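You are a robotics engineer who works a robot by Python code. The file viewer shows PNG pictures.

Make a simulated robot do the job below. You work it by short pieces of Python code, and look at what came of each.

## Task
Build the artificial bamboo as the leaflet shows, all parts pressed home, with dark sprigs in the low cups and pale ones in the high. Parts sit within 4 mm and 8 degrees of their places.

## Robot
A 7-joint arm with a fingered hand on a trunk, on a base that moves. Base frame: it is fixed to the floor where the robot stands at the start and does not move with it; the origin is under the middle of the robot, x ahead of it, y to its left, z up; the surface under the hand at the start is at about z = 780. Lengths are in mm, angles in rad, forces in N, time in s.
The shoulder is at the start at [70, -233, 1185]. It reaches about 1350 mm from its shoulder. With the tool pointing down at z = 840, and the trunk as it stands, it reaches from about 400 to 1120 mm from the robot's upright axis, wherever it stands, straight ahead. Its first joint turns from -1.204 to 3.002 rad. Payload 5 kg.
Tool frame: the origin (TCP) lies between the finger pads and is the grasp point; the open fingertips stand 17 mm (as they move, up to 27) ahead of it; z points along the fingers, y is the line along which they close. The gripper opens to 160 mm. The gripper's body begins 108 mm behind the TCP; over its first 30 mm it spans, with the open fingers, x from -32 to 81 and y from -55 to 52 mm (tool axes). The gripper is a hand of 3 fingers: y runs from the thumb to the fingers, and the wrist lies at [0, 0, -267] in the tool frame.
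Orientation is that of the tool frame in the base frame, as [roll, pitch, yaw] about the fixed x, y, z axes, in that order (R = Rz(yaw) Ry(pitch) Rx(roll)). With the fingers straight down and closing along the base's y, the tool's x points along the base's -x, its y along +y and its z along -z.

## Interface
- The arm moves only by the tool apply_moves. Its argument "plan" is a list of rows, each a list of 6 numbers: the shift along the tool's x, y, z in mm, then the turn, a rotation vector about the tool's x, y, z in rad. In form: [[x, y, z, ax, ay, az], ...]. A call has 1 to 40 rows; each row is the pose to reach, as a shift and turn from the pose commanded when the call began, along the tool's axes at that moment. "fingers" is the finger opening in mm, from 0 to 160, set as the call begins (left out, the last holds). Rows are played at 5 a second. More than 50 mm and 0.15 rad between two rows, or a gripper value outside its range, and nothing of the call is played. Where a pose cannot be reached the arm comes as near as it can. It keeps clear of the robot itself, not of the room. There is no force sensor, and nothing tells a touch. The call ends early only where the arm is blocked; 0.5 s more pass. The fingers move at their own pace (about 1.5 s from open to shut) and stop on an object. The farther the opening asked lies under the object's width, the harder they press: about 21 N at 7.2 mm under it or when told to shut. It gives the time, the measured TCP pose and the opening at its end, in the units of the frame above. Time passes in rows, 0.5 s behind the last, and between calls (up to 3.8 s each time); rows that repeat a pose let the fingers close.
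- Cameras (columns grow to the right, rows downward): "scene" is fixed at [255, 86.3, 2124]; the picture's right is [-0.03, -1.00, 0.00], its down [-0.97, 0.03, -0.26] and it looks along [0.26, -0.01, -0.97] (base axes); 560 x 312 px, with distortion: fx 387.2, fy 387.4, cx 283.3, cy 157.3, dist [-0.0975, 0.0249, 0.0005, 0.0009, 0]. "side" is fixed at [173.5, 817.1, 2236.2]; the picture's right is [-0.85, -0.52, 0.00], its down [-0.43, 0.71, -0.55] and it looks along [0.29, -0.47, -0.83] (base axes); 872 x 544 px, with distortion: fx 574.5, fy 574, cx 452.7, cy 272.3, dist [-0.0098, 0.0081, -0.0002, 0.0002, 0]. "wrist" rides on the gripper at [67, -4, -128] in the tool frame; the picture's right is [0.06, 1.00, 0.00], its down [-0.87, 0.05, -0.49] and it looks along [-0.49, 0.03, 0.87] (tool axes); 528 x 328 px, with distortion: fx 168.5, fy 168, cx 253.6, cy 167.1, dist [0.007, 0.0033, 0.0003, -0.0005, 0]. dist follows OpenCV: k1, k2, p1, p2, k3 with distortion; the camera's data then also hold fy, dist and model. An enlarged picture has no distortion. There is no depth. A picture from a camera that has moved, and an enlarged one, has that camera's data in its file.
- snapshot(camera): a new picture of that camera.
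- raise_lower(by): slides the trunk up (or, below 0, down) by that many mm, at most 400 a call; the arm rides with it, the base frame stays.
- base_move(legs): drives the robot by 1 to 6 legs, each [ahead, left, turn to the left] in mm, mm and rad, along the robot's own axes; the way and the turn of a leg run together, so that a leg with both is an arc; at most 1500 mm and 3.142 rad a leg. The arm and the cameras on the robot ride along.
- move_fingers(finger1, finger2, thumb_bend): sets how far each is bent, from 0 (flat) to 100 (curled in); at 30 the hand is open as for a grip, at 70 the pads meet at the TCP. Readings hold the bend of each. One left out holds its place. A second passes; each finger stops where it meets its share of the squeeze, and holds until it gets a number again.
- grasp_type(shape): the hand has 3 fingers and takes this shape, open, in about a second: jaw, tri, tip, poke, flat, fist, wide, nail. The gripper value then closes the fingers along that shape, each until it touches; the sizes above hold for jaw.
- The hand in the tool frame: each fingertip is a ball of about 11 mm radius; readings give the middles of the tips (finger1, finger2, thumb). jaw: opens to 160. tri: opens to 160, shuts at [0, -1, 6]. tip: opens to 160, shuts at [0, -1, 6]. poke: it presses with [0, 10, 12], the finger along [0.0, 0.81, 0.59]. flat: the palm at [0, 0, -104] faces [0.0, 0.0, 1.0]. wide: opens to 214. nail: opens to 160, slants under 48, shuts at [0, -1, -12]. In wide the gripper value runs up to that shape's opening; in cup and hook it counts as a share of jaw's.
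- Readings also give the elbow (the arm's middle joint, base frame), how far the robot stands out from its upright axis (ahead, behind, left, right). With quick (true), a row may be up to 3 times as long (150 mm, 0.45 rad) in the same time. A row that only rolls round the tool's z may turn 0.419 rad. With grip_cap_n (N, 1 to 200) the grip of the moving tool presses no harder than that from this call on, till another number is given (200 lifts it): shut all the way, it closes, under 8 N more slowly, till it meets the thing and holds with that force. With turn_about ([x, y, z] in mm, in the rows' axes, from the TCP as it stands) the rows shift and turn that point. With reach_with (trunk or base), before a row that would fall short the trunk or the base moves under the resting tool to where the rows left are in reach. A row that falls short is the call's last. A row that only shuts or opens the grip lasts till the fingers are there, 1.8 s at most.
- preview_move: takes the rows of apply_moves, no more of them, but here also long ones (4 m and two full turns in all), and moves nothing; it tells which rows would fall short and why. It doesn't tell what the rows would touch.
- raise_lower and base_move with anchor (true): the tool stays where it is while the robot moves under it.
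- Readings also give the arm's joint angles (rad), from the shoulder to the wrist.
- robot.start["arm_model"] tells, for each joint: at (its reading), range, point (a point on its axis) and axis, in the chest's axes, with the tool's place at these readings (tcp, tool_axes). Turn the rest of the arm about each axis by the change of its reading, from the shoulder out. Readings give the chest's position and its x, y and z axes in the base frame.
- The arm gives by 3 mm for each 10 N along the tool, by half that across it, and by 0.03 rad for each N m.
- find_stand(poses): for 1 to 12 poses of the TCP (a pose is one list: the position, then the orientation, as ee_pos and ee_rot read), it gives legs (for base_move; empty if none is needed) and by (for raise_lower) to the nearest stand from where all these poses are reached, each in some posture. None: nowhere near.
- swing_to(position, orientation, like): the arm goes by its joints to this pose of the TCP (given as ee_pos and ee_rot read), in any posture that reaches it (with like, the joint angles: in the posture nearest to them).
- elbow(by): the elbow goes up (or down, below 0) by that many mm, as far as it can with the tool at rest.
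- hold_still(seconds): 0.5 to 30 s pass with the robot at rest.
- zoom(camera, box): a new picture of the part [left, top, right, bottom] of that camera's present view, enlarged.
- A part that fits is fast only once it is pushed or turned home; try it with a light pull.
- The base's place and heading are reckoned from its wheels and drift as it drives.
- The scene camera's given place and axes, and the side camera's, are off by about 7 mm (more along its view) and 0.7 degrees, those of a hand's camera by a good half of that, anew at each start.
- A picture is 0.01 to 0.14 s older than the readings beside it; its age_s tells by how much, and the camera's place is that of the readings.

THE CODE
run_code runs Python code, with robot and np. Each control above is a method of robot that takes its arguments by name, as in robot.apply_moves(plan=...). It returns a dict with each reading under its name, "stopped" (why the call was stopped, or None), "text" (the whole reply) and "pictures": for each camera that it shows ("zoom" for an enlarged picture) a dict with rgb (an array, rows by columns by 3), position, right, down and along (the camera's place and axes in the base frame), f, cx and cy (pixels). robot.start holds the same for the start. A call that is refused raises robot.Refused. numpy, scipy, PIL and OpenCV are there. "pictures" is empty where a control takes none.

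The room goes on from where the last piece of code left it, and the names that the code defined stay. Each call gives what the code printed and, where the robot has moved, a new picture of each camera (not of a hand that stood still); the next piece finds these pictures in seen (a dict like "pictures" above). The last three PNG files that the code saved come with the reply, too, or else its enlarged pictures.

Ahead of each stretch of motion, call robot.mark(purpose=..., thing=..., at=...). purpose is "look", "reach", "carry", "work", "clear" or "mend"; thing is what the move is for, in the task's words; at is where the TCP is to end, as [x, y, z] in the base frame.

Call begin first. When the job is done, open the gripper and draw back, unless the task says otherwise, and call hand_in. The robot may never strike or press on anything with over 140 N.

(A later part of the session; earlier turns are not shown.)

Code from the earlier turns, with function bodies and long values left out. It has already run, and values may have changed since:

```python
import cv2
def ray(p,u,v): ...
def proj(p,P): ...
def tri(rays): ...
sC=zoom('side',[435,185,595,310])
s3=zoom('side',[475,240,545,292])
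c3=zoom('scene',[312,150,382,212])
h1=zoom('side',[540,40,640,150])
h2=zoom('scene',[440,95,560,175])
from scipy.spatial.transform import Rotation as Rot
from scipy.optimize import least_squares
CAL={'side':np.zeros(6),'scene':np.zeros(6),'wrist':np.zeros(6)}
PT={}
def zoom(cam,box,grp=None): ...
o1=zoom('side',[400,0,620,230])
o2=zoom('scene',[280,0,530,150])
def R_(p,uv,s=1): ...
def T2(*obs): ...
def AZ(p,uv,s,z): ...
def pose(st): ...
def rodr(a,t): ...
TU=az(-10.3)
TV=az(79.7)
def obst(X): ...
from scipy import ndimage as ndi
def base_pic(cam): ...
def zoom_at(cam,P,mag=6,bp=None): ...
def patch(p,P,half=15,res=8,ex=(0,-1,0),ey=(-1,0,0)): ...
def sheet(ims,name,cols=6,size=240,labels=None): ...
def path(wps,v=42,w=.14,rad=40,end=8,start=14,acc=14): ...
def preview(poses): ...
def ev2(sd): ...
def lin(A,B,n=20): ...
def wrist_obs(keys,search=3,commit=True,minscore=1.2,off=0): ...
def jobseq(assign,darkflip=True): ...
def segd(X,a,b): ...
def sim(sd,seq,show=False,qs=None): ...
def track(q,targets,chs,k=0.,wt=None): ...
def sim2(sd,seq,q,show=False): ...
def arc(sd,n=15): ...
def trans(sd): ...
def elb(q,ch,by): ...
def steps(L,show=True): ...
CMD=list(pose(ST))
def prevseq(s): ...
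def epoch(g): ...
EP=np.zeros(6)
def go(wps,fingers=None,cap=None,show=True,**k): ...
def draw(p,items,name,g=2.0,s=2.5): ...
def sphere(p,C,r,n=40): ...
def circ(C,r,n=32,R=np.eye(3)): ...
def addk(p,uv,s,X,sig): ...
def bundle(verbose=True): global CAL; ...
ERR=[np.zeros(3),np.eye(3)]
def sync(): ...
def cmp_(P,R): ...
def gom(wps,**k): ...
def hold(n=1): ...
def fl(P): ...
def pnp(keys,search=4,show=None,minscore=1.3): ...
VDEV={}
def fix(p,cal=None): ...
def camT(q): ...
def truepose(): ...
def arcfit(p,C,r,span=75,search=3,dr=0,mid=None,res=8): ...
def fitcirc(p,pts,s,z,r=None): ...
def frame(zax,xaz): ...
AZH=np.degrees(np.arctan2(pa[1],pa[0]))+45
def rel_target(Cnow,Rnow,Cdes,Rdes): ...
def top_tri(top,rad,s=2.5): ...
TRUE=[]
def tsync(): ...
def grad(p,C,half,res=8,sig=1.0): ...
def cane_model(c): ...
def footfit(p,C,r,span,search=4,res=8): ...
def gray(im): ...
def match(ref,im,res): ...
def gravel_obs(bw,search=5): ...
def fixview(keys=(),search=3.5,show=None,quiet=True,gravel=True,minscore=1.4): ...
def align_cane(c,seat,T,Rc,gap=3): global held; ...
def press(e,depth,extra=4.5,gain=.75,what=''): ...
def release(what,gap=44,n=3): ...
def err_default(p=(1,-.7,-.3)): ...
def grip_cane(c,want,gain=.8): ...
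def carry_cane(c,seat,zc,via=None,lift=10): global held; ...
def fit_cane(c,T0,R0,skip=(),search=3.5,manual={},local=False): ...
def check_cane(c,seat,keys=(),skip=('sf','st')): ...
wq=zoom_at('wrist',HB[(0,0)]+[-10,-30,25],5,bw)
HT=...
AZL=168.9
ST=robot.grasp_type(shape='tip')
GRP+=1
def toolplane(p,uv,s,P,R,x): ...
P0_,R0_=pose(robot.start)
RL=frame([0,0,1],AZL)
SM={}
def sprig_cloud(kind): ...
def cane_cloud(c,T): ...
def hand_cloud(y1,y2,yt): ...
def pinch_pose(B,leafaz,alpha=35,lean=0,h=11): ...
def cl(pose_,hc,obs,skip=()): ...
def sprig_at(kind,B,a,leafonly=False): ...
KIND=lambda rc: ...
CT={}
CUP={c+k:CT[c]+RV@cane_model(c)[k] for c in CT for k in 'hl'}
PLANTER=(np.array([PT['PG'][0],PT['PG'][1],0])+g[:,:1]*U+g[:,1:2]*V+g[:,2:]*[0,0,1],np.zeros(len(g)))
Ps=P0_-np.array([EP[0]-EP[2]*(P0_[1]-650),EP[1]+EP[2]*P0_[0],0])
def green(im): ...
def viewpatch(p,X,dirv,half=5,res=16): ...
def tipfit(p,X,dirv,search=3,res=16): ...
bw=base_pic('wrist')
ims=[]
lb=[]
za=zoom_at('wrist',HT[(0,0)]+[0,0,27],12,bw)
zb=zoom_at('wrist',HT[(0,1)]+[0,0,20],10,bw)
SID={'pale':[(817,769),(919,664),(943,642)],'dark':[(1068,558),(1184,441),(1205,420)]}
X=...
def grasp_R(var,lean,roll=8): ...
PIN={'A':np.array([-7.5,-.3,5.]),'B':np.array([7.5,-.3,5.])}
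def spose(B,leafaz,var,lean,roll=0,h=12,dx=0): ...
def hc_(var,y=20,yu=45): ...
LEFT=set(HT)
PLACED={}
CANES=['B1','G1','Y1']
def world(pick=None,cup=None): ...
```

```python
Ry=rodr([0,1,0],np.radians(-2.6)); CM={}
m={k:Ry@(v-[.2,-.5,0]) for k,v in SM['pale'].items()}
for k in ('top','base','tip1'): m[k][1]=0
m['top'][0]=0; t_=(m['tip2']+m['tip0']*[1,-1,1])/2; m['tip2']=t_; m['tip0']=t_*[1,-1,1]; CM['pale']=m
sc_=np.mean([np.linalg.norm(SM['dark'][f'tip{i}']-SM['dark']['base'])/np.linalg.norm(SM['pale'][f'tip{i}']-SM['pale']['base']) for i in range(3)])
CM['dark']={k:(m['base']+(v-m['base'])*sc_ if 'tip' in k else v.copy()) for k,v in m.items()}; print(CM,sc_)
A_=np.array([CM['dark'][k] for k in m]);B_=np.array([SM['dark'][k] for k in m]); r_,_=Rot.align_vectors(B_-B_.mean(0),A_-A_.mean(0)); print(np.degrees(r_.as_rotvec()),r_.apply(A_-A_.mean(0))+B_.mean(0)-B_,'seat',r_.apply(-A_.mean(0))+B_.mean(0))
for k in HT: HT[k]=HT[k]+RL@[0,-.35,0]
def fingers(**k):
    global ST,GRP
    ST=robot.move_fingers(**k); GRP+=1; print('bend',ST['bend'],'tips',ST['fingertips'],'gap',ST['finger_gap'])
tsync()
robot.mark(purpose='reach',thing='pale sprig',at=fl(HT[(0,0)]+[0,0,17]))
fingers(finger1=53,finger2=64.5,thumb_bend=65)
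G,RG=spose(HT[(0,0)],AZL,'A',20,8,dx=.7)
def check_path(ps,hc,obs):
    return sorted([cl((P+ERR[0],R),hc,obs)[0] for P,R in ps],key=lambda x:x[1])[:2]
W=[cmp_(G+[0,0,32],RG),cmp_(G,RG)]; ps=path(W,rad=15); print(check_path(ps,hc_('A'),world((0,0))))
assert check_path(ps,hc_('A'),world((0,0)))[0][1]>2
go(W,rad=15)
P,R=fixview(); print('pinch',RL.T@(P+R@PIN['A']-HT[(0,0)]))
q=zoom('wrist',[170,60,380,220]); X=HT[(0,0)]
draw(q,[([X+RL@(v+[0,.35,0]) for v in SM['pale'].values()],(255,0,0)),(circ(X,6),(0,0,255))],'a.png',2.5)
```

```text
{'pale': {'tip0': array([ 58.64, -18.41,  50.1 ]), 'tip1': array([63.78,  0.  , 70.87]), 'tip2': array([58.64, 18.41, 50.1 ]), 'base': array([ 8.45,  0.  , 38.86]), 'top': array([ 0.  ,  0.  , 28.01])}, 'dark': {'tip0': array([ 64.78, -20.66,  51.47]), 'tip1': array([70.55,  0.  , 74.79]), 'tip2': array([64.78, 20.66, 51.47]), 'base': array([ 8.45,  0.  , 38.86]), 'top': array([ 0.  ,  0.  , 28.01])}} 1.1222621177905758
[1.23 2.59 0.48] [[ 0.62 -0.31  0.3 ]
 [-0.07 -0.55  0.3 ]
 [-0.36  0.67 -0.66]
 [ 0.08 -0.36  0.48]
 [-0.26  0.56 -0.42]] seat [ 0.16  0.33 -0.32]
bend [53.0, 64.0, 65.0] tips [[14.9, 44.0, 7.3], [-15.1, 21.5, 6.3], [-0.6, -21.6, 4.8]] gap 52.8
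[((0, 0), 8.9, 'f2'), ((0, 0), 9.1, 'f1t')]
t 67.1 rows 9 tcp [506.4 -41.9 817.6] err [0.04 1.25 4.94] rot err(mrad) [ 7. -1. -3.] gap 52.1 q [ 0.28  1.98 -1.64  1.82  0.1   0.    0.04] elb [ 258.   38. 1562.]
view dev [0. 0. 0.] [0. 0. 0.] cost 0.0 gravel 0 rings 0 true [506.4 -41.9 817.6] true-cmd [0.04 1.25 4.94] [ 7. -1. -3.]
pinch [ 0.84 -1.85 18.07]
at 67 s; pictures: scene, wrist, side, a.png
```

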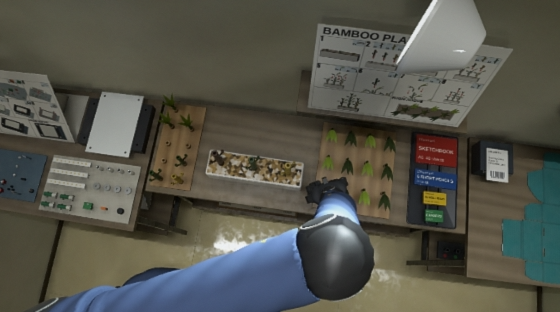

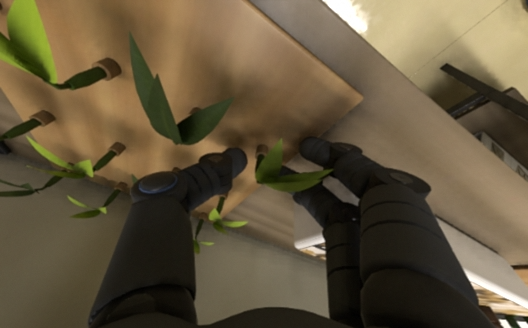

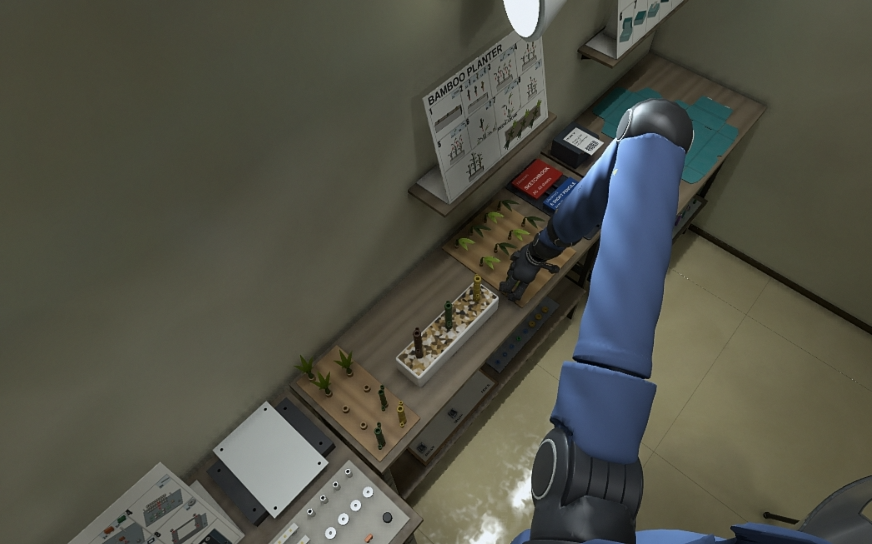

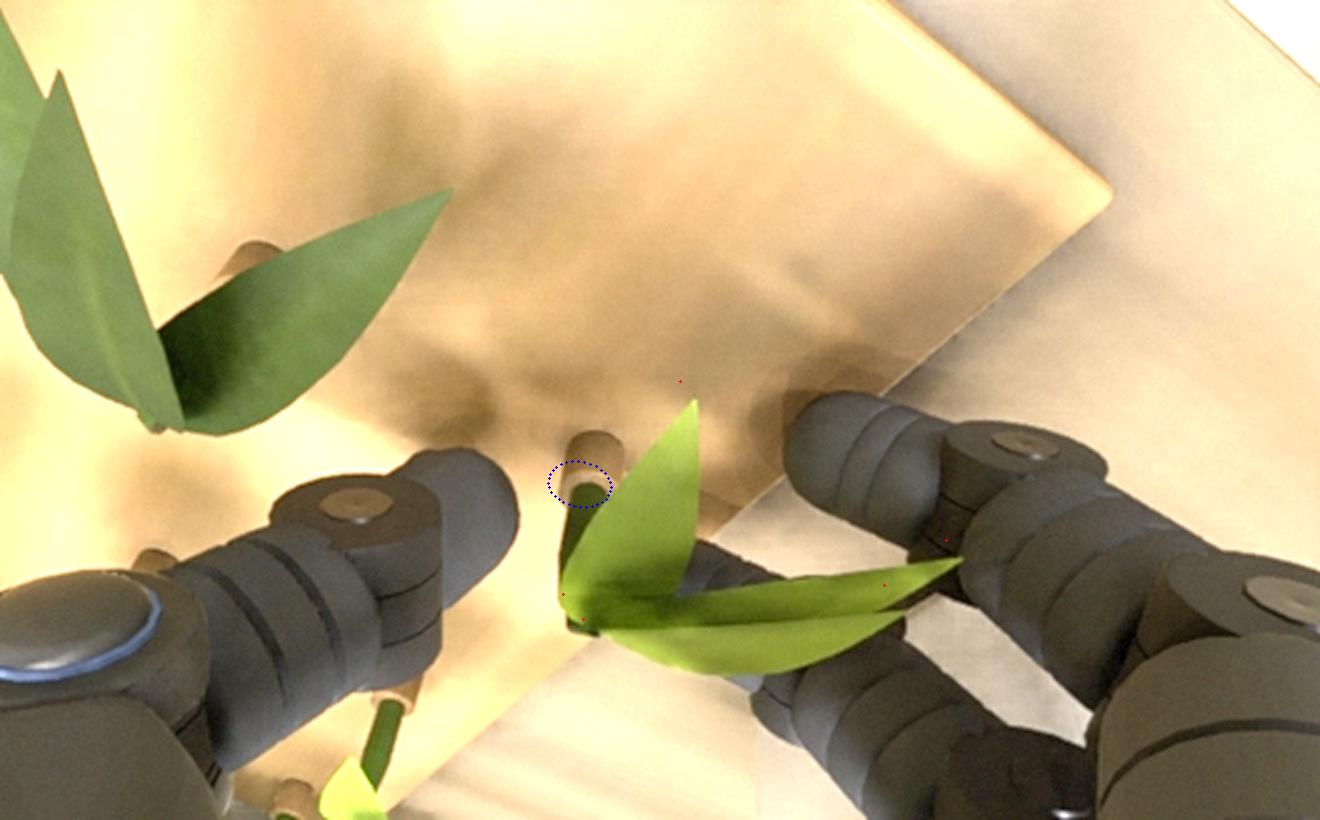

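```python
print(robot.snapshot(camera='wrist').get('ee_pos'))
def grasp_R(var,lean,roll=8):
    f2=var in 'AD'
    a=np.array([-15,21,2.]) if f2 else np.array([15,21,2.]); a/=np.linalg.norm(a)
    z=np.array([0,0,1.]); z=z-a*(a@z); z/=np.linalg.norm(z); Tt=np.array([a,z,np.cross(a,z)]).T
    Y=np.array([0,-1.,0]) if var in 'AC' else np.array([0,1.,0]); Zs=np.array([0,0,-1.]); Ts=np.array([Y,Zs,np.cross(Y,Zs)]).T
    return rodr([0,0,1],np.radians(-roll if f2 else roll))@rodr([0,1,0],np.radians(lean))@Ts@Tt.T
PIN['C']=PIN['B']; PIN['D']=PIN['A']
def hc_(var,y=20,yu=45): return hand_cloud(yu,y,-y) if var in 'AD' else hand_cloud(y,yu,-y)
def cl(pose_,hc,obs,n=3):
    P,R=pose_; X=P+hc[0]@R.T; out={}
    for nm,(Q,r) in obs.items():
        if np.linalg.norm(Q.mean(0)-P)>330: continue
        D=np.linalg.norm(X[:,None]-Q[None],axis=2)-hc[1][:,None]-r[None]; i=D.min(1).argmin(); out[nm]=(round(D.min(),1),hc[2][i])
    for nm,d in (('board',X[:,2]-786.3-hc[1]-1),('shelf',obst(X-6*TU)-hc[1])): out[nm]=(round(d.min(),1),hc[2][d.argmin()])
    k=sorted(out,key=lambda k:out[k][0])[:n]; return [(a,float(out[a][0]),str(out[a][1])) for a in k]
def sweep(ps_,hc,obs,dirv=(0,0,1),up=70):
    best={}
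    for s in np.arange(0,up+1,7):
        for a,d,t in cl((ps_[0]+np.array(dirv)*s,ps_[1]),hc,obs,4):
            if a not in best or d<best[a][1]: best[a]=(a,d,t)
    return sorted(best.values(),key=lambda x:x[1])[:3]
def plan_eval(order,var,yu):
    global LEFT,PLACED,CANES
    sv=(LEFT,PLACED,CANES); LEFT=set(HT); PLACED={}
    for cup,rc,L in order:
        CANES=[c for c in CT if int(c[1])<=int(cup[1])]
        a=sweep(spose(HT[rc],AZL,var,L,8,13),hc_(var,20,yu),world(rc)); LEFT.discard(rc); la=AZH+(0 if cup[2]=='h' else 180)
        o=world(None,cup); b=sweep(spose(CUP[cup],la,var,L,0,13),hc_(var,11,yu),o); PLACED[cup]=1
        c=sweep(spose(CUP[cup],la,var,L,0,13),hc_(var,20,yu),{**o,'own':sprig_at(KIND(rc),CUP[cup],la,True)})
        print(cup,rc,L,'pick',a[:2],'put',b[:2],'leave',c[:1])
    LEFT,PLACED,CANES=sv
order=[('G1h',(0,0),18),('Y1h',(1,0),10),('B1h',(2,0),28),('Y1l',(2,1),28),('G1l',(1,1),10),('B1l',(0,1),5),('Y2h',(0,2),5),('G2h',(1,2),10),('Y2l',(2,3),28),('G2l',(1,3),10),('G3h',(2,2),28),('G3l',(0,3),5)]
for var in 'CD':
  for yu in (48,60): print(var,yu); plan_eval(order,var,yu)
```

```text
None
C 48
G1h (0, 0) 18 pick [((0, 1), -11.4, 'th'), ((1, 0), 2.6, 'f2t')] put [('G1', 6.6, 'tht'), ('shelf', 37.0, 'cam')] leave [('own', 6.0, 'th')]
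Y1h (1, 0) 10 pick [((1, 1), -6.9, 'th'), ((2, 0), 3.1, 'f2t')] put [('Y1', 6.7, 'tht'), ('shelf', 13.6, 'palm')] leave [('own', 6.2, 'tht')]
B1h (2, 0) 28 pick [((2, 1), -13.2, 'th'), ('shelf', 7.9, 'f2')] put [('B1', 6.5, 'tht'), ('G1', 60.5, 'f1')] leave [('own', 5.3, 'th')]
Y1l (2, 1) 28 pick [((2, 2), -12.4, 'th'), ((2, 1), 8.5, 'tht')] put [('Y1', 6.5, 'tht'), ('G1h', 9.4, 'f1')] leave [('own', 5.0, 'th')]
G1l (1, 1) 10 pick [((1, 2), -7.9, 'th'), ((1, 1), 8.3, 'tht')] put [('B1h', 5.8, 'f1'), ('G1', 6.6, 'tht')] leave [('B1h', 2.5, 'f1')]
B1l (0, 1) 5 pick [((0, 2), -4.3, 'th'), ((0, 1), 8.3, 'tht')] put [('B1', 6.1, 'f1'), ('B1h', 12.3, 'f2t')] leave [('own', 6.1, 'tht')]
Y2h (0, 2) 5 pick [((0, 3), -3.0, 'th'), ((1, 2), 3.1, 'f2t')] put [('Y2', 8.0, 'tht'), ('shelf', 25.3, 'th')] leave [('own', 6.0, 'tht')]
G2h (1, 2) 10 pick [((1, 3), -6.9, 'th'), ((2, 2), 3.1, 'f2t')] put [('G2', 8.0, 'tht'), ('G1h', 44.1, 'tht')] leave [('own', 6.2, 'tht')]
Y2l (2, 3) 28 pick [((2, 3), 8.5, 'tht'), ('board', 8.7, 'tht')] put [('Y2', 7.8, 'tht'), ('G2h', 9.3, 'f1')] leave [('own', 5.0, 'th')]
G2l (1, 3) 10 pick [((2, 2), -6.8, 'f2'), ((1, 3), 8.3, 'tht')] put [('G2', 7.9, 'tht'), ('G2h', 12.4, 'f2t')] leave [('own', 6.3, 'tht')]
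G3h (2, 2) 28 pick [((2, 2), 8.5, 'tht'), ('board', 8.7, 'tht')] put [('G3', 9.1, 'tht'), ('G2h', 35.7, 'tht')] leave [('own', 5.3, 'th')]
G3l (0, 3) 5 pick [((0, 3), 8.3, 'tht'), ('board', 10.7, 'tht')] put [('G3', 8.5, 'f1'), ('G3h', 12.3, 'f2t')] leave [('own', 6.1, 'tht')]
C 60
G1h (0, 0) 18 pick [((0, 1), -11.4, 'th'), ((0, 0), 8.6, 'tht')] put [('G1', 6.6, 'tht'), ('shelf', 37.0, 'cam')] leave [('own', 6.0, 'th')]
Y1h (1, 0) 10 pick [((1, 1), -6.9, 'th'), ((1, 0), 8.6, 'tht')] put [('Y1', 6.7, 'tht'), ('shelf', 13.6, 'palm')] leave [('own', 6.2, 'tht')]
B1h (2, 0) 28 pick [((2, 1), -13.2, 'th'), ('shelf', 4.2, 'f2t')] put [('B1', 6.5, 'tht'), ('G1', 60.5, 'f1')] leave [('own', 5.3, 'th')]
Y1l (2, 1) 28 pick [((2, 2), -12.4, 'th'), ('shelf', 5.1, 'f2t')] put [('Y1', 6.5, 'tht'), ('G1h', 8.4, 'f2')] leave [('own', 5.0, 'th')]
G1l (1, 1) 10 pick [((1, 2), -7.9, 'th'), ((1, 1), 8.3, 'tht')] put [('B1h', 5.8, 'f1'), ('G1', 6.6, 'tht')] leave [('B1h', 2.5, 'f1')]
B1l (0, 1) 5 pick [((0, 2), -4.3, 'th'), ((0, 1), 8.3, 'tht')] put [('B1', 6.1, 'f1'), ('B1h', 19.1, 'f2')] leave [('own', 6.1, 'tht')]
Y2h (0, 2) 5 pick [((0, 3), -3.0, 'th'), ((0, 2), 8.4, 'tht')] put [('Y2', 8.0, 'tht'), ('shelf', 25.3, 'th')] leave [('own', 6.0, 'tht')]
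G2h (1, 2) 10 pick [((1, 3), -6.9, 'th'), ((1, 2), 8.6, 'tht')] put [('G2', 8.0, 'tht'), ('G1h', 44.1, 'tht')] leave [('own', 6.2, 'tht')]
Y2l (2, 3) 28 pick [('shelf', 7.1, 'f2t'), ((2, 3), 8.5, 'tht')] put [('G2h', 7.7, 'f2'), ('Y2', 7.8, 'tht')] leave [('own', 5.0, 'th')]
G2l (1, 3) 10 pick [((2, 2), -11.6, 'f2'), ((1, 3), 8.3, 'tht')] put [('G2', 7.9, 'tht'), ('G2h', 20.2, 'f2t')] leave [('own', 6.3, 'tht')]
G3h (2, 2) 28 pick [('shelf', 6.1, 'f2t'), ((2, 2), 8.5, 'tht')] put [('G3', 9.1, 'tht'), ('G2h', 35.7, 'tht')] leave [('own', 5.3, 'th')]
G3l (0, 3) 5 pick [((0, 3), 8.3, 'tht'), ('board', 10.7, 'tht')] put [('G3', 8.5, 'f1'), ('G3h', 19.1, 'f2')] leave [('own', 6.1, 'tht')]
D 48
G1h (0, 0) 18 pick [((1, 1), -8.6, 'f1'), ((1, 0), 3.6, 'f1t')] put [('G1', 6.6, 'tht'), ('Y1', 30.4, 'th')] leave [('own', 5.0, 'th')]
Y1h (1, 0) 10 pick [((2, 1), -8.9, 'f1'), ((2, 0), 4.1, 'f1t')] put [('Y1', 6.7, 'tht'), ('G1h', 13.9, 'f1')] leave [('own', 5.4, 'tht')]
B1h (2, 0) 28 pick [((2, 0), 8.2, 'th'), ('board', 8.7, 'tht')] put [('B1', 6.5, 'tht'), ('G1', 28.6, 'th')] leave [('own', 4.4, 'th')]
Y1l (2, 1) 28 pick [((2, 1), 8.5, 'tht'), ('board', 8.7, 'tht')] put [('G1', 3.7, 'th'), ('Y1', 6.5, 'tht')] leave [('G1', -0.9, 'th')]
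G1l (1, 1) 10 pick [((2, 2), -7.7, 'f1'), ((1, 1), 8.1, 'tht')] put [('G1', 6.6, 'tht'), ('B1h', 8.9, 'th')] leave [('B1', 5.1, 'th')]
B1l (0, 1) 5 pick [((1, 2), -7.7, 'f1'), ((0, 1), 8.1, 'tht')] put [('B1', 6.1, 'f2'), ('B1h', 12.3, 'f1t')] leave [('own', 5.8, 'tht')]
Y2h (0, 2) 5 pick [((1, 3), -8.6, 'f1'), ((1, 2), 4.1, 'f1t')] put [('Y2', 8.0, 'tht'), ('Y1h', 37.4, 'tht')] leave [('own', 5.3, 'tht')]
G2h (1, 2) 10 pick [((2, 3), -8.9, 'f1'), ((2, 2), 4.1, 'f1t')] put [('G2', 8.0, 'tht'), ('G1h', 44.0, 'tht')] leave [('own', 5.4, 'tht')]
Y2l (2, 3) 28 pick [((2, 2), -13.0, 'th'), ((2, 3), 8.5, 'tht')] put [('G2', 4.9, 'th'), ('Y2', 7.8, 'tht')] leave [('G2', 0.3, 'th')]
G2l (1, 3) 10 pick [((1, 3), 8.1, 'tht'), ('board', 10.2, 'tht')] put [('G2', 7.9, 'tht'), ('G2h', 12.4, 'f1t')] leave [('own', 6.0, 'tht')]
G3h (2, 2) 28 pick [((2, 2), 8.2, 'th'), ('board', 8.7, 'tht')] put [('G3', 9.1, 'tht'), ('G2h', 35.6, 'tht')] leave [('own', 4.4, 'th')]
G3l (0, 3) 5 pick [((0, 3), 8.1, 'tht'), ('board', 10.7, 'tht')] put [('G3', 8.5, 'f2'), ('G3h', 12.3, 'f1t')] leave [('own', 5.8, 'tht')]
D 60
G1h (0, 0) 18 pick [((1, 1), -11.2, 'f1'), ('planter', 5.3, 'th')] put [('G1', 6.6, 'tht'), ('Y1', 30.4, 'th')] leave [('own', 5.0, 'th')]
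Y1h (1, 0) 10 pick [((2, 1), -11.5, 'f1'), ((1, 0), 7.7, 'tht')] put [('Y1', 6.7, 'tht'), ('G1h', 8.1, 'f1')] leave [('own', 5.4, 'tht')]
B1h (2, 0) 28 pick [('shelf', 5.4, 'f1t'), ((2, 0), 8.2, 'th')] put [('B1', 6.5, 'tht'), ('G1', 28.6, 'th')] leave [('own', 4.4, 'th')]
Y1l (2, 1) 28 pick [('shelf', 6.3, 'f1t'), ((2, 1), 8.5, 'tht')] put [('G1', 3.7, 'th'), ('Y1', 6.5, 'tht')] leave [('G1', -0.9, 'th')]
G1l (1, 1) 10 pick [((2, 2), -11.7, 'f1'), ((1, 1), 8.1, 'tht')] put [('G1', 6.6, 'tht'), ('Y1l', 8.6, 'f1')] leave [('B1', 5.1, 'th')]
B1l (0, 1) 5 pick [((1, 2), -12.8, 'f1'), ((0, 1), 8.1, 'tht')] put [('B1', 6.1, 'f2'), ('G1l', 10.4, 'f1')] leave [('own', 5.8, 'tht')]
Y2h (0, 2) 5 pick [((1, 3), -12.7, 'f1'), ((0, 2), 7.6, 'tht')] put [('Y2', 8.0, 'tht'), ('G2', 35.2, 'f1')] leave [('own', 5.3, 'tht')]
G2h (1, 2) 10 pick [((2, 3), -11.5, 'f1'), ((1, 2), 7.7, 'tht')] put [('G2', 8.0, 'tht'), ('G1h', 44.0, 'tht')] leave [('own', 5.4, 'tht')]
Y2l (2, 3) 28 pick [((2, 2), -13.0, 'th'), ('shelf', 8.2, 'f1t')] put [('G2', 4.9, 'th'), ('Y2', 7.8, 'tht')] leave [('G2', 0.3, 'th')]
G2l (1, 3) 10 pick [((1, 3), 8.1, 'tht'), ('board', 10.2, 'tht')] put [('G2', 7.9, 'tht'), ('Y2l', 10.9, 'f1')] leave [('own', 6.0, 'tht')]
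G3h (2, 2) 28 pick [('shelf', 7.3, 'f1t'), ((2, 2), 8.2, 'th')] put [('G3', 9.1, 'tht'), ('G2h', 35.6, 'tht')] leave [('own', 4.4, 'th')]
G3l (0, 3) 5 pick [((0, 3), 8.1, 'tht'), ('board', 10.7, 'tht')] put [('G3', 8.5, 'f2'), ('G3h', 18.2, 'f1')] leave [('own', 5.8, 'tht')]
at 67 s; pictures: none, as the robot has not moved
```

```python
for L in (8,11,14):
  for yu in (30,36):
    for ro in (8,14):
      print(L,yu,ro,cl(spose(HT[(0,0)],AZL,'A',L,ro,14),hc_('A',19,yu),world((0,0))),cl(spose(HT[(0,0)],AZL,'A',L,0,14),hc_('A',11,yu),world((0,0)))[:2])
order=[('G1h',(0,0),12),('Y1l',(2,3),28),('B1h',(2,2),28),('B1l',(2,1),28),('G1l',(1,3),10),('Y1h',(1,2),8),('G2h',(2,0),28),('G2l',(1,1),10),('Y2l',(0,3),5),('Y2h',(0,2),3),('G3h',(1,0),10),('G3l',(0,1),5)]
plan_eval(order,'C',52)
for cup,rc,L in order[1:]:
    la=AZH+(0 if cup[2]=='h' else 180); a=spose(HT[rc],AZL,'C',L,8,13); b=spose(CUP[cup],la,'C',L,0,13); mid=spose((HT[rc]+CUP[cup])/2+[0,0,190],AZL+(la%360-AZL)/2,'C',L)
    print(cup,preview([(CMD[0]+[0,0,100],CMD[1]),(a[0]+[0,0,60],a[1]),a,(a[0]+[0,0,60],a[1]),mid,(b[0]+[0,0,70],b[1]),b]).split('\n')[0])
```

```text
8 30 8 [((1, 1), 0.0, 'th'), ((0, 0), 4.8, 'f1'), ('board', 8.9, 'f1t')] [((0, 0), -2.3, 'f1'), ((1, 1), 0.3, 'th')]
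8 30 14 [((1, 1), 5.4, 'th'), ('board', 8.9, 'f1t'), ((0, 0), 9.9, 'f1')] [((0, 0), -2.3, 'f1'), ((1, 1), 0.3, 'th')]
8 36 8 [((1, 1), 0.0, 'th'), ((0, 0), 8.5, 'f1'), ('board', 8.8, 'f1t')] [((1, 1), 0.3, 'th'), ((0, 0), 0.9, 'f1')]
8 36 14 [((1, 1), 5.4, 'th'), ('board', 8.8, 'f1t'), ((0, 0), 13.6, 'tht')] [((1, 1), 0.3, 'th'), ((0, 0), 0.9, 'f1')]
11 30 8 [((1, 1), 2.9, 'th'), ((0, 0), 5.8, 'f1'), ('board', 7.0, 'f1t')] [((0, 0), -1.5, 'f1'), ((1, 1), 2.0, 'th')]
11 30 14 [('board', 7.0, 'f1t'), ((1, 1), 8.5, 'th'), ((0, 0), 11.0, 'f1')] [((0, 0), -1.5, 'f1'), ((1, 1), 2.0, 'th')]
11 36 8 [((1, 1), 2.9, 'th'), ('board', 6.8, 'f1t'), ((0, 0), 9.4, 'f1')] [((0, 0), 1.3, 'f1'), ((1, 1), 2.0, 'th')]
11 36 14 [('board', 6.8, 'f1t'), ((1, 1), 8.5, 'th'), ((0, 0), 13.4, 'tht')] [((0, 0), 1.3, 'f1'), ((1, 1), 2.0, 'th')]
14 30 8 [('board', 5.2, 'f1t'), ((1, 1), 5.9, 'th'), ((0, 0), 6.4, 'f1')] [((0, 0), -1.9, 'f1'), ((1, 1), 4.1, 'th')]
14 30 14 [('board', 5.2, 'f1t'), ((1, 1), 11.6, 'th'), ((0, 0), 12.2, 'f1')] [((0, 0), -1.9, 'f1'), ((1, 1), 4.1, 'th')]
14 36 8 [('board', 4.7, 'f1t'), ((1, 1), 5.9, 'th'), ((0, 0), 9.9, 'f1')] [((0, 0), 1.4, 'f1'), ((1, 1), 4.1, 'th')]
14 36 14 [('board', 4.7, 'f1t'), ((1, 1), 11.6, 'th'), ((0, 0), 13.2, 'tht')] [((0, 0), 1.4, 'f1'), ((1, 1), 4.1, 'th')]
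G1h (0, 0) 12 pick [((0, 1), -8.5, 'th'), ((1, 0), 6.6, 'f2t')] put [('G1', 6.7, 'tht'), ('shelf', 49.0, 'cam')] leave [('own', 6.3, 'tht')]
Y1l (2, 3) 28 pick [((2, 3), 8.5, 'tht'), ('board', 8.7, 'tht')] put [('Y1', 6.5, 'tht'), ('G1h', 9.4, 'f1')] leave [('own', 5.0, 'th')]
B1h (2, 2) 28 pick [((2, 2), 8.5, 'tht'), ('board', 8.7, 'tht')] put [('B1', 6.5, 'tht'), ('G1', 60.5, 'f1')] leave [('own', 5.3, 'th')]
B1l (2, 1) 28 pick [('shelf', 7.8, 'f2'), ((2, 1), 8.5, 'tht')] put [('B1', 6.5, 'tht'), ('B1h', 16.1, 'f2t')] leave [('own', 5.0, 'th')]
G1l (1, 3) 10 pick [((1, 3), 8.3, 'tht'), ('board', 10.2, 'tht')] put [('B1h', 5.8, 'f1'), ('G1', 6.6, 'tht')] leave [('B1h', 2.5, 'f1')]
Y1h (1, 2) 8 pick [((1, 2), 8.5, 'tht'), ('board', 10.4, 'tht')] put [('Y1', 6.7, 'tht'), ('shelf', 16.8, 'palm')] leave [('own', 6.1, 'tht')]
G2h (2, 0) 28 pick [('shelf', 6.8, 'f2'), ((2, 0), 8.5, 'tht')] put [('G2', 7.9, 'tht'), ('shelf', 23.2, 'cam')] leave [('own', 5.3, 'th')]
G2l (1, 1) 10 pick [((1, 1), 8.3, 'tht'), ('board', 10.2, 'tht')] put [('G2', 7.9, 'tht'), ('G2h', 15.5, 'f2t')] leave [('own', 6.3, 'tht')]
Y2l (0, 3) 5 pick [((0, 3), 8.3, 'tht'), ('board', 10.7, 'tht')] put [('G2h', 5.6, 'f1'), ('Y2', 7.3, 'f1')] leave [('G2h', 2.1, 'f1')]
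Y2h (0, 2) 3 pick [((0, 2), 8.3, 'tht'), ('board', 10.8, 'tht')] put [('Y2', 8.1, 'tht'), ('Y2l', 17.0, 'f2t')] leave [('own', 5.9, 'tht')]
G3h (1, 0) 10 pick [((1, 0), 8.6, 'tht'), ('board', 10.2, 'tht')] put [('G3', 9.2, 'tht'), ('G2h', 35.6, 'tht')] leave [('own', 6.2, 'tht')]
G3l (0, 1) 5 pick [((0, 1), 8.3, 'tht'), ('board', 10.7, 'tht')] put [('G3', 8.5, 'f1'), ('G3h', 15.5, 'f2t')] leave [('own', 6.1, 'tht')]
Y1l every row is in reach
B1h every row is in reach
B1l every row is in reach
G1l every row is in reach
Y1h every row is in reach
G2h every row is in reach
G2l every row is in reach
Y2l every row is in reach
Y2h every row is in reach
G3h every row is in reach
G3l every row is in reach
at 67 s; pictures: scene, wrist, side
```

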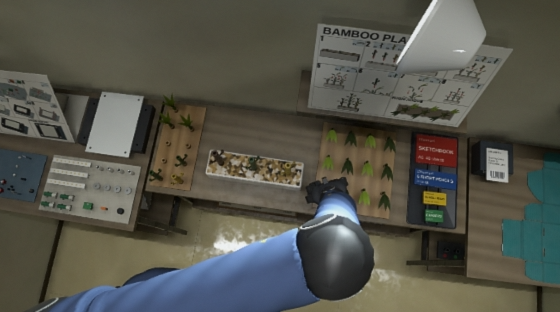

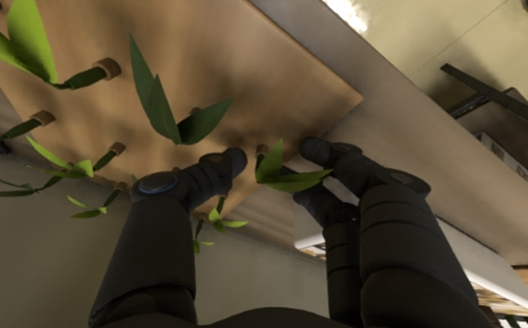

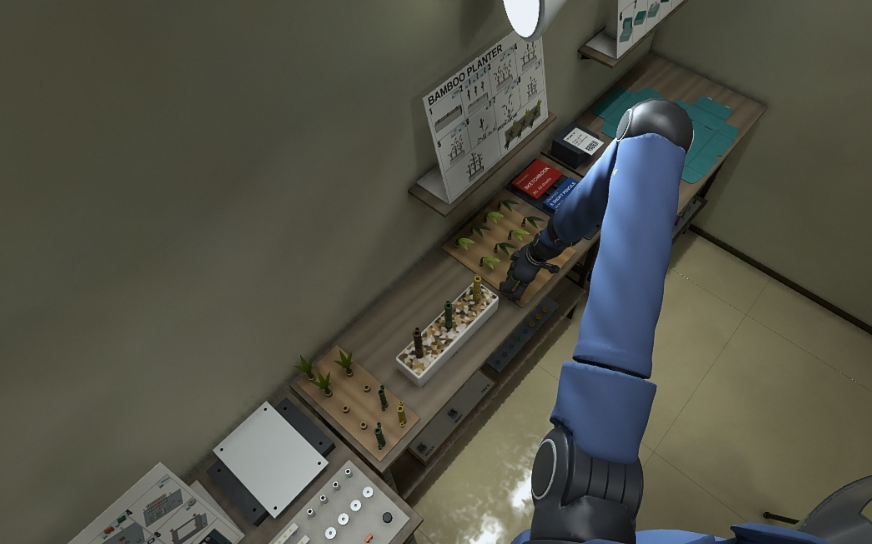

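```python
def holderfit(p,C,search=4,res=8,r=6.0,hh=11):
    """C: middle of the holder's top"""
    d=fix(p)['position']-C; off=-np.array([d[1],d[0]])/(d[2]+hh)*hh; k=d[2]/(d[2]+hh)
    half=r+search+2+np.abs(off).max(); im,gx,gy=grad(p,C,half,res); c0=half*res; gx=gx.mean(2); gy=gy.mean(2)
    a0=np.arctan2(-d[0],-d[1]); th=a0+np.radians(np.linspace(-75,75,30)); cs,sn=np.cos(th),np.sin(th)
    def sc(c,r):
        x=c0+(c[:,0,None]+r*cs)*res; y=c0+(c[:,1,None]+r*sn)*res
        g=ndi.map_coordinates(gx,[y,x],order=1)*cs+ndi.map_coordinates(gy,[y,x],order=1)*sn
        return (np.sign(g)*np.abs(g)**.5).mean(1)
    g=np.arange(-search,search+.01,.1); Cc=np.array(np.meshgrid(g,g)).reshape(2,-1).T
    a=sc(Cc+off,r*k); b=-sc(Cc,r-.15); s=a+.7*b; i=s.argmax(); c=Cc[i]; Q=np.array(C,float)+[-c[1],-c[0],0]
    v=np.clip((im/max(np.percentile(im,90),1))**.9*255,0,255).astype(np.uint8).copy()
    for cc,rr in ((c,r),(c+off,r*k)):
        for a_,b_ in zip(cs[::3],sn[::3]): cv2.circle(v,(int(round(c0+(cc[0]+rr*a_)*res)),int(round(c0+(cc[1]+rr*b_)*res))),1,(255,0,0),-1)
    holderfit.last=(round(float(a[i]),2),round(float(b[i]),2))
    return Q,proj(fix(p),Q)[0],v
def boardview(rc,search=4,name='a.png',maxd=170,skip=()):
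    VDEV.pop(GRP,None); bw=base_pic('wrist'); cam=fix(bw); ob=[]; ims=[];lb=[]
    for k in sorted(HT,key=lambda k:np.linalg.norm(HT[k]-HT[rc])):
        X=HT[k]; d=X-cam['position']
        if np.linalg.norm(X-HT[rc])>maxd or d@cam['along']<40 or k in skip or np.linalg.norm(d[:2])>1.6*abs(d[2]): continue
        p=zoom_at('wrist',X,6,bw)
        if p is None: continue
        Q,uv,v=holderfit(p,X,search); ok=holderfit.last[0]>.45 and holderfit.last[1]>.2; ims.append(v); lb.append(f'{k} {"ok" if ok else "no"}')
        print(k,Q-X,holderfit.last)
        if ok: ob.append((k,p,uv,X,.15 if k==rc else .3))
    def res(d):
        r=[]
        for k,p,uv,X,s in ob:
            q=fix(p,{'wrist':CAL['wrist']+d}); r.append((proj(q,X)[0]-uv)/p['f']*((X-q['position'])@q['along'])/s)
        return np.concatenate(r+[d/[1.5,1.5,1.2,.003,.003,.003]])
    s=least_squares(res,np.zeros(6),loss='soft_l1',f_scale=2,x_scale=[1,1,1,.003,.003,.003]); VDEV[GRP]=s.x; P,R=truepose(); TRUE.append((CMD[0].copy(),CMD[1].copy(),P,R,pose(ST)[0]))
    if ims: sheet(ims,name,min(len(ims),6),240,lb)
    print('view dev',s.x[:3],(1000*s.x[3:]).round(1),'cost',round(s.cost,1),'n',len(ob),'true-cmd',P-CMD[0],(1000*Rot.from_matrix(R@CMD[1].T).as_rotvec()).round())
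    return P,R
robot.mark(purpose='mend',thing='pale sprig',at=fl(HT[(0,0)]+[0,0,18]))
ERR[0]=np.array([0,0,-.5]); ERR[1]=np.eye(3)
G,RG=spose(HT[(0,0)],AZL,'A',12,10,13.5,dx=.7)
gom([(G+[0,0,3],RG),(G,RG)],rad=2,w=.07)
P,R=boardview((0,0)); print('pinch',RL.T@(P+R@PIN['A']-HT[(0,0)]),ST['fingertips'])
q=zoom('wrist',[200,110,340,210]); X=HT[(0,0)]
draw(q,[([X+RL@(v+[0,.35,0]) for v in SM['pale'].values()],(255,0,0)),(circ(X,6),(0,0,255))]+[(sphere(q,P+R@np.array(t),10),(255,0,255)) for t in ST['fingertips']],'b.png',2.5)
```

```text
t 68.6 rows 5 tcp [504.1 -42.8 815.5] err [-2.38  0.76  0.94] rot err(mrad) [ 4. -1.  2.] gap 54.1 q [ 0.26  1.98 -1.54  1.78 -0.08  0.11  0.1 ] elb [ 263.   44. 1565.]
(0, 0) [-0.5  3.4  0. ] (0.42, 0.17)
(0, 1) [-0.7 -0.3  0. ] (0.29, -0.09)
(1, 0) [1.6 3.2 0. ] (0.78, 0.18)
(1, 1) [3.9 3.7 0. ] (0.08, 0.11)
(0, 2) [-1.   1.3  0. ] (0.85, 0.44)
view dev [-0.75  0.59 -0.24] [-0.2 -0.5 -0.5] cost 0.3 n 1 true-cmd [-1.84  0.11  1.59] [ 3. -2.  2.]
pinch [ 2.53  0.23 15.61] [[15.4, 45.4, 5.6], [-15.1, 21.5, 6.3], [-0.6, -21.6, 4.8]]
at 69 s; pictures: scene, wrist, side, a.png, b.png
```

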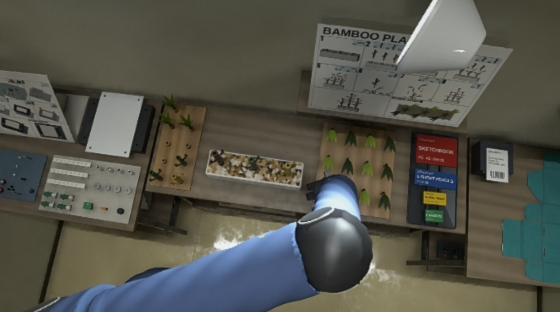

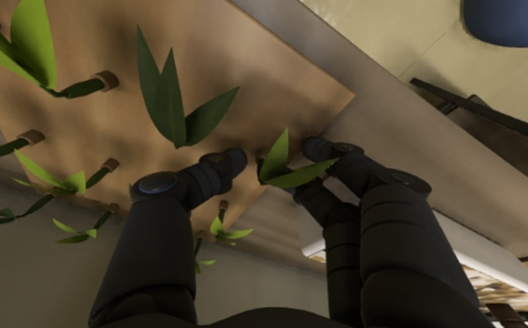

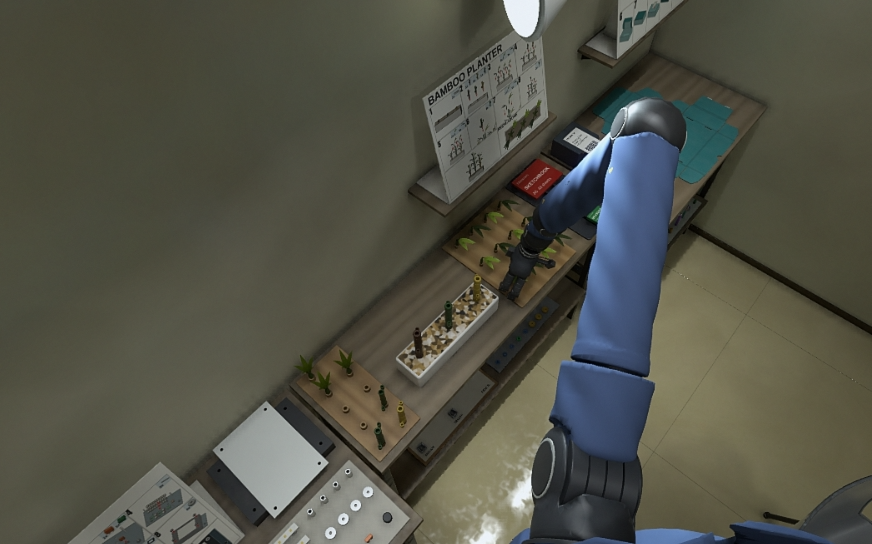

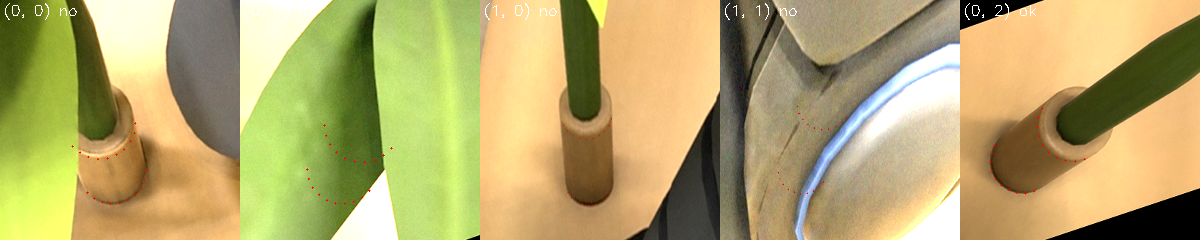

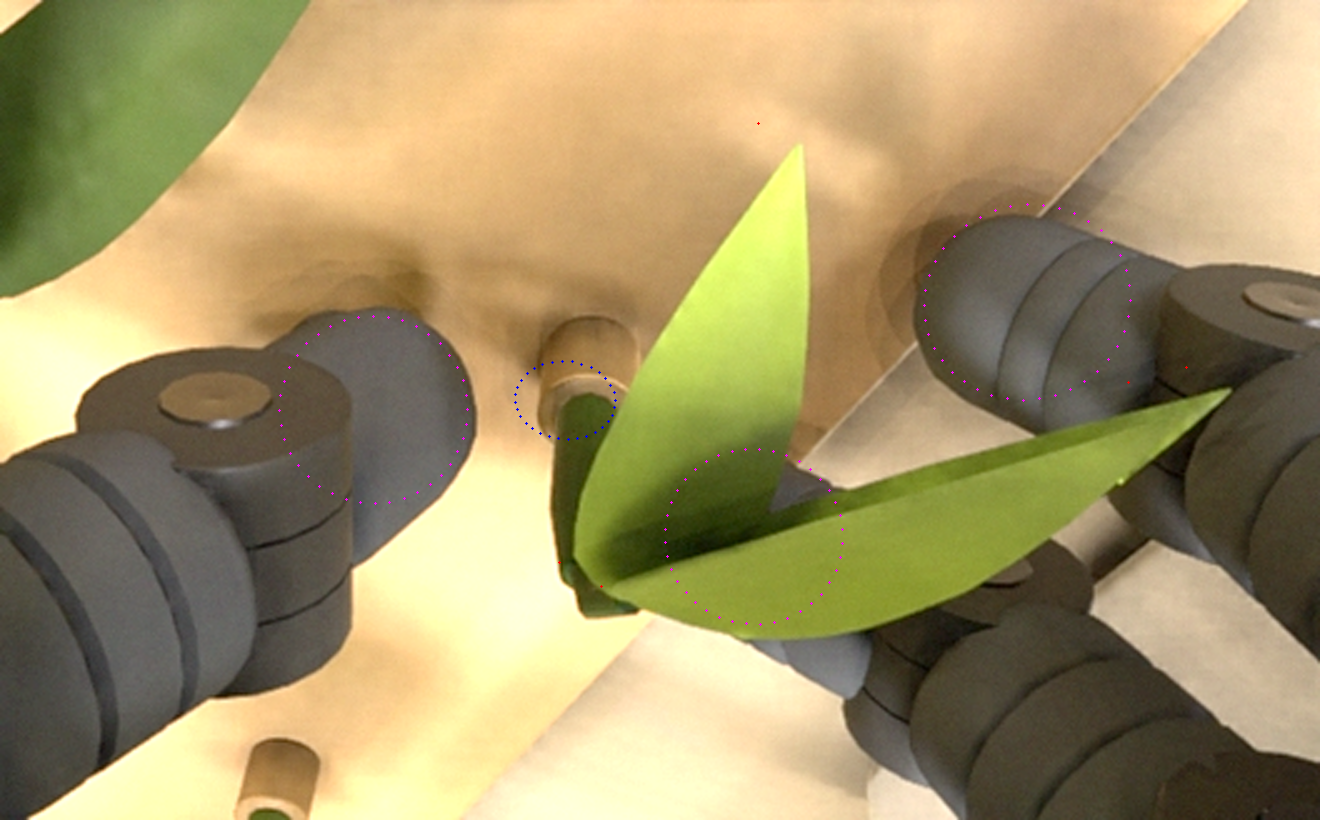

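```python
bs=base_pic('side'); ims=[];lb=[]
for k in ((1,0),(2,0),(1,1),(2,1),(2,2),(1,2)):
    p=zoom_at('side',HT[k],6,bs)
    Q,uv,v=holderfit(p,HT[k],3); Q0,_,v0=holderfit(sC,HT[k],3); print(k,Q-HT[k],Q0-HT[k],holderfit.last); ims+=[v,v0]; lb+=[str(k)]*2
sheet(ims,'a.png',6,200,lb)
P,R=pose(ST); q=zoom_at('side',P+[0,0,40],8,bs)
draw(q,[(sphere(q,P+R@np.array(t),10),(255,0,255)) for t in ST['fingertips']]+[([P+R@np.array(x) for x in ([71.29,-8.55,-155.7],[83.41,-1.48,-148.77],[73.29,3.51,-131.63],[83.66,-16.36,-147.71])],(255,0,0))],'b.png',2.5,1.5)
```

```text
(1, 0) [-0.3  0.2  0. ] [-0.2 -0.1  0. ] (0.67, 0.48)
(2, 0) [-0.4  0.1  0. ] [-0.2  0.3  0. ] (0.49, 0.24)
(1, 1) [-0.4  0.2  0. ] [-0.2  0.   0. ] (0.64, 0.47)
(2, 1) [-0.4  0.4  0. ] [-0.1  0.3  0. ] (0.47, 0.23)
(2, 2) [-0.5  0.1  0. ] [-0.1  0.1  0. ] (0.57, 0.3)
(1, 2) [-0.4  0.3  0. ] [-0.1  0.1  0. ] (0.65, 0.42)
at 69 s; pictures: a.png, b.png
```

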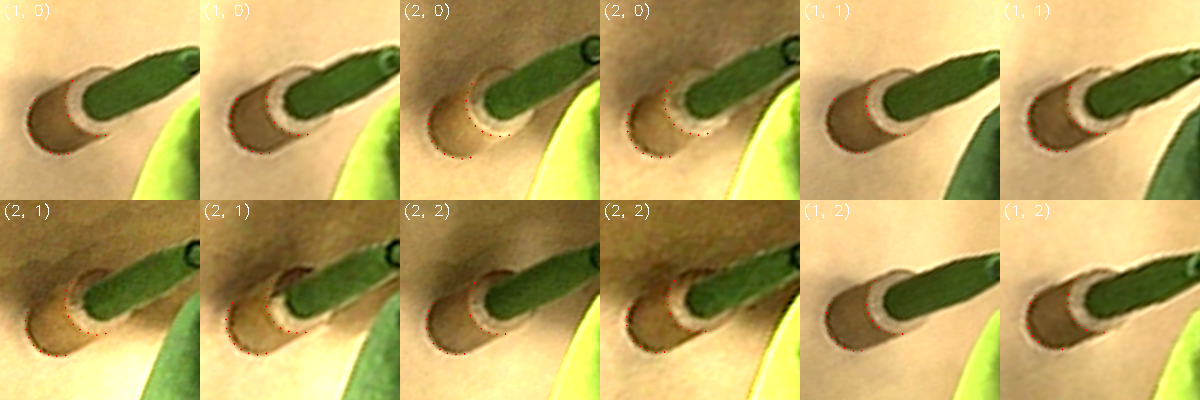

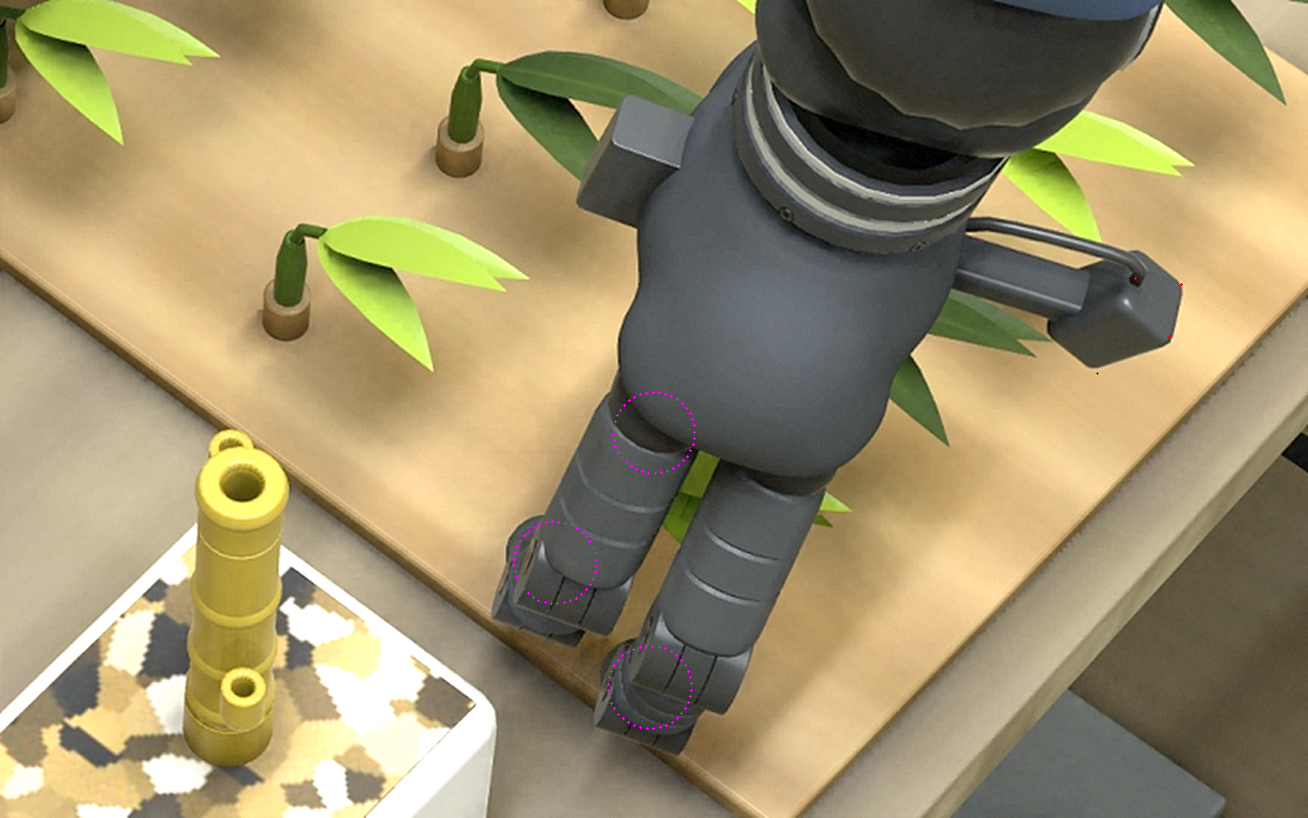

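```python
def solve_view(ob,mean=np.zeros(6),sig=2.):
    def res(d):
        r=[]
        for k,p,uv,X,s in ob:
            q=fix(p,{'wrist':CAL['wrist']+d}); r.append((proj(q,X)[0]-uv)/p['f']*((X-q['position'])@q['along'])/s)
        return np.concatenate(r+[(d-mean)/[sig,sig,sig,.003,.003,.003]])
    s=least_squares(res,mean,loss='soft_l1',f_scale=2,x_scale=[1,1,1,.003,.003,.003]); VDEV[GRP]=s.x; return s
def bmodel(kind): 
    R=rodr([0,1,0],np.radians(2.6)); return {k:R@v+[.2,0,0] for k,v in CM[kind].items()}
def boardview(rc,search=5,name='a.png',maxd=170,skip=(),tips=True):
    VDEV.pop(GRP,None); bw=base_pic('wrist'); cam=fix(bw)
    for it in range(2):
        ob=[]; ims=[];lb=[]
        for k in sorted(HT,key=lambda k:np.linalg.norm(HT[k]-HT[rc])):
            X=HT[k]; d=X-cam['position']
            if np.linalg.norm(X-HT[rc])>maxd or d@cam['along']<40 or k in skip or np.linalg.norm(d[:2])>1.6*abs(d[2]): continue
            p=zoom_at('wrist',X,6,bw)
            if p is None: continue
            Q,uv,v=holderfit(p,X,search if it==0 else 2); ok=holderfit.last[0]>.38 and holderfit.last[1]>.15; ims.append(v); lb.append(f'{k} {"ok" if ok else "no"}')
            if it: print(k,Q-X,holderfit.last)
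            if ok: ob.append((k,p,uv,X,.15 if k==rc else .3))
        if tips and it:
            m=bmodel(KIND(rc))
            for i in range(3):
                X=HT[rc]+RL@m[f'tip{i}']; p=zoom_at('wrist',X,6,bw)
                if p is None: continue
                Q,uv,v=tipfit(p,X,tipdir(RL@rodr([0,1,0],.045),KIND(rc),i),3); ims.append(v); lb.append(f'tip{i} {tipfit.last}')
                if tipfit.last>.2: ob.append((i,p,uv,X,1.)); print('tip',i,Q-X,tipfit.last)
        s=solve_view(ob)
    P,R=truepose(); TRUE.append((CMD[0].copy(),CMD[1].copy(),P,R,pose(ST)[0]))
    if ims: sheet(ims,name,min(len(ims),5),260,lb)
    print('view dev',s.x[:3],(1000*s.x[3:]).round(1),'cost',round(s.cost,1),'n',len(ob),'true-cmd',P-CMD[0],(1000*Rot.from_matrix(R@CMD[1].T).as_rotvec()).round())
    return P,R
def tipdir(R,kind,i): return R@(CM[kind][f'tip{i}']-CM[kind]['base']-[0,0,16])
P,R=boardview((0,0)); print('pinch',RL.T@(P+R@PIN['A']-HT[(0,0)]))
X=HT[(0,0)]; q=zoom('wrist',[200,110,340,210])
draw(q,[([X+RL@v for v in bmodel('pale').values()],(255,0,0)),(circ(X,6),(0,0,255))],'b.png',2.5)
```

```text
(0, 0) [0.1 0.3 0. ] (0.46, 0.28)
(0, 1) [-0.4 -2.   0. ] (0.26, -0.11)
(1, 0) [0.7 0.2 0. ] (0.82, 0.36)
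(1, 1) [ 1.6 -1.3  0. ] (0.06, 0.09)
(0, 2) [0. 0. 0.] (0.87, 0.42)
tip 0 [0.15 0.02 0.1 ] 0.519
tip 1 [-1.56  1.34  0.09] 0.505
tip 2 [0.43 0.16 0.24] 0.676
view dev [-3.48 -0.59  2.79] [ 1.8 -0.  -0. ] cost 4.5 n 6 true-cmd [-0.09 -2.35 -1.45] [3. 0. 1.]
pinch [ 0.34  2.3  12.55]
at 69 s; pictures: a.png, b.png
```

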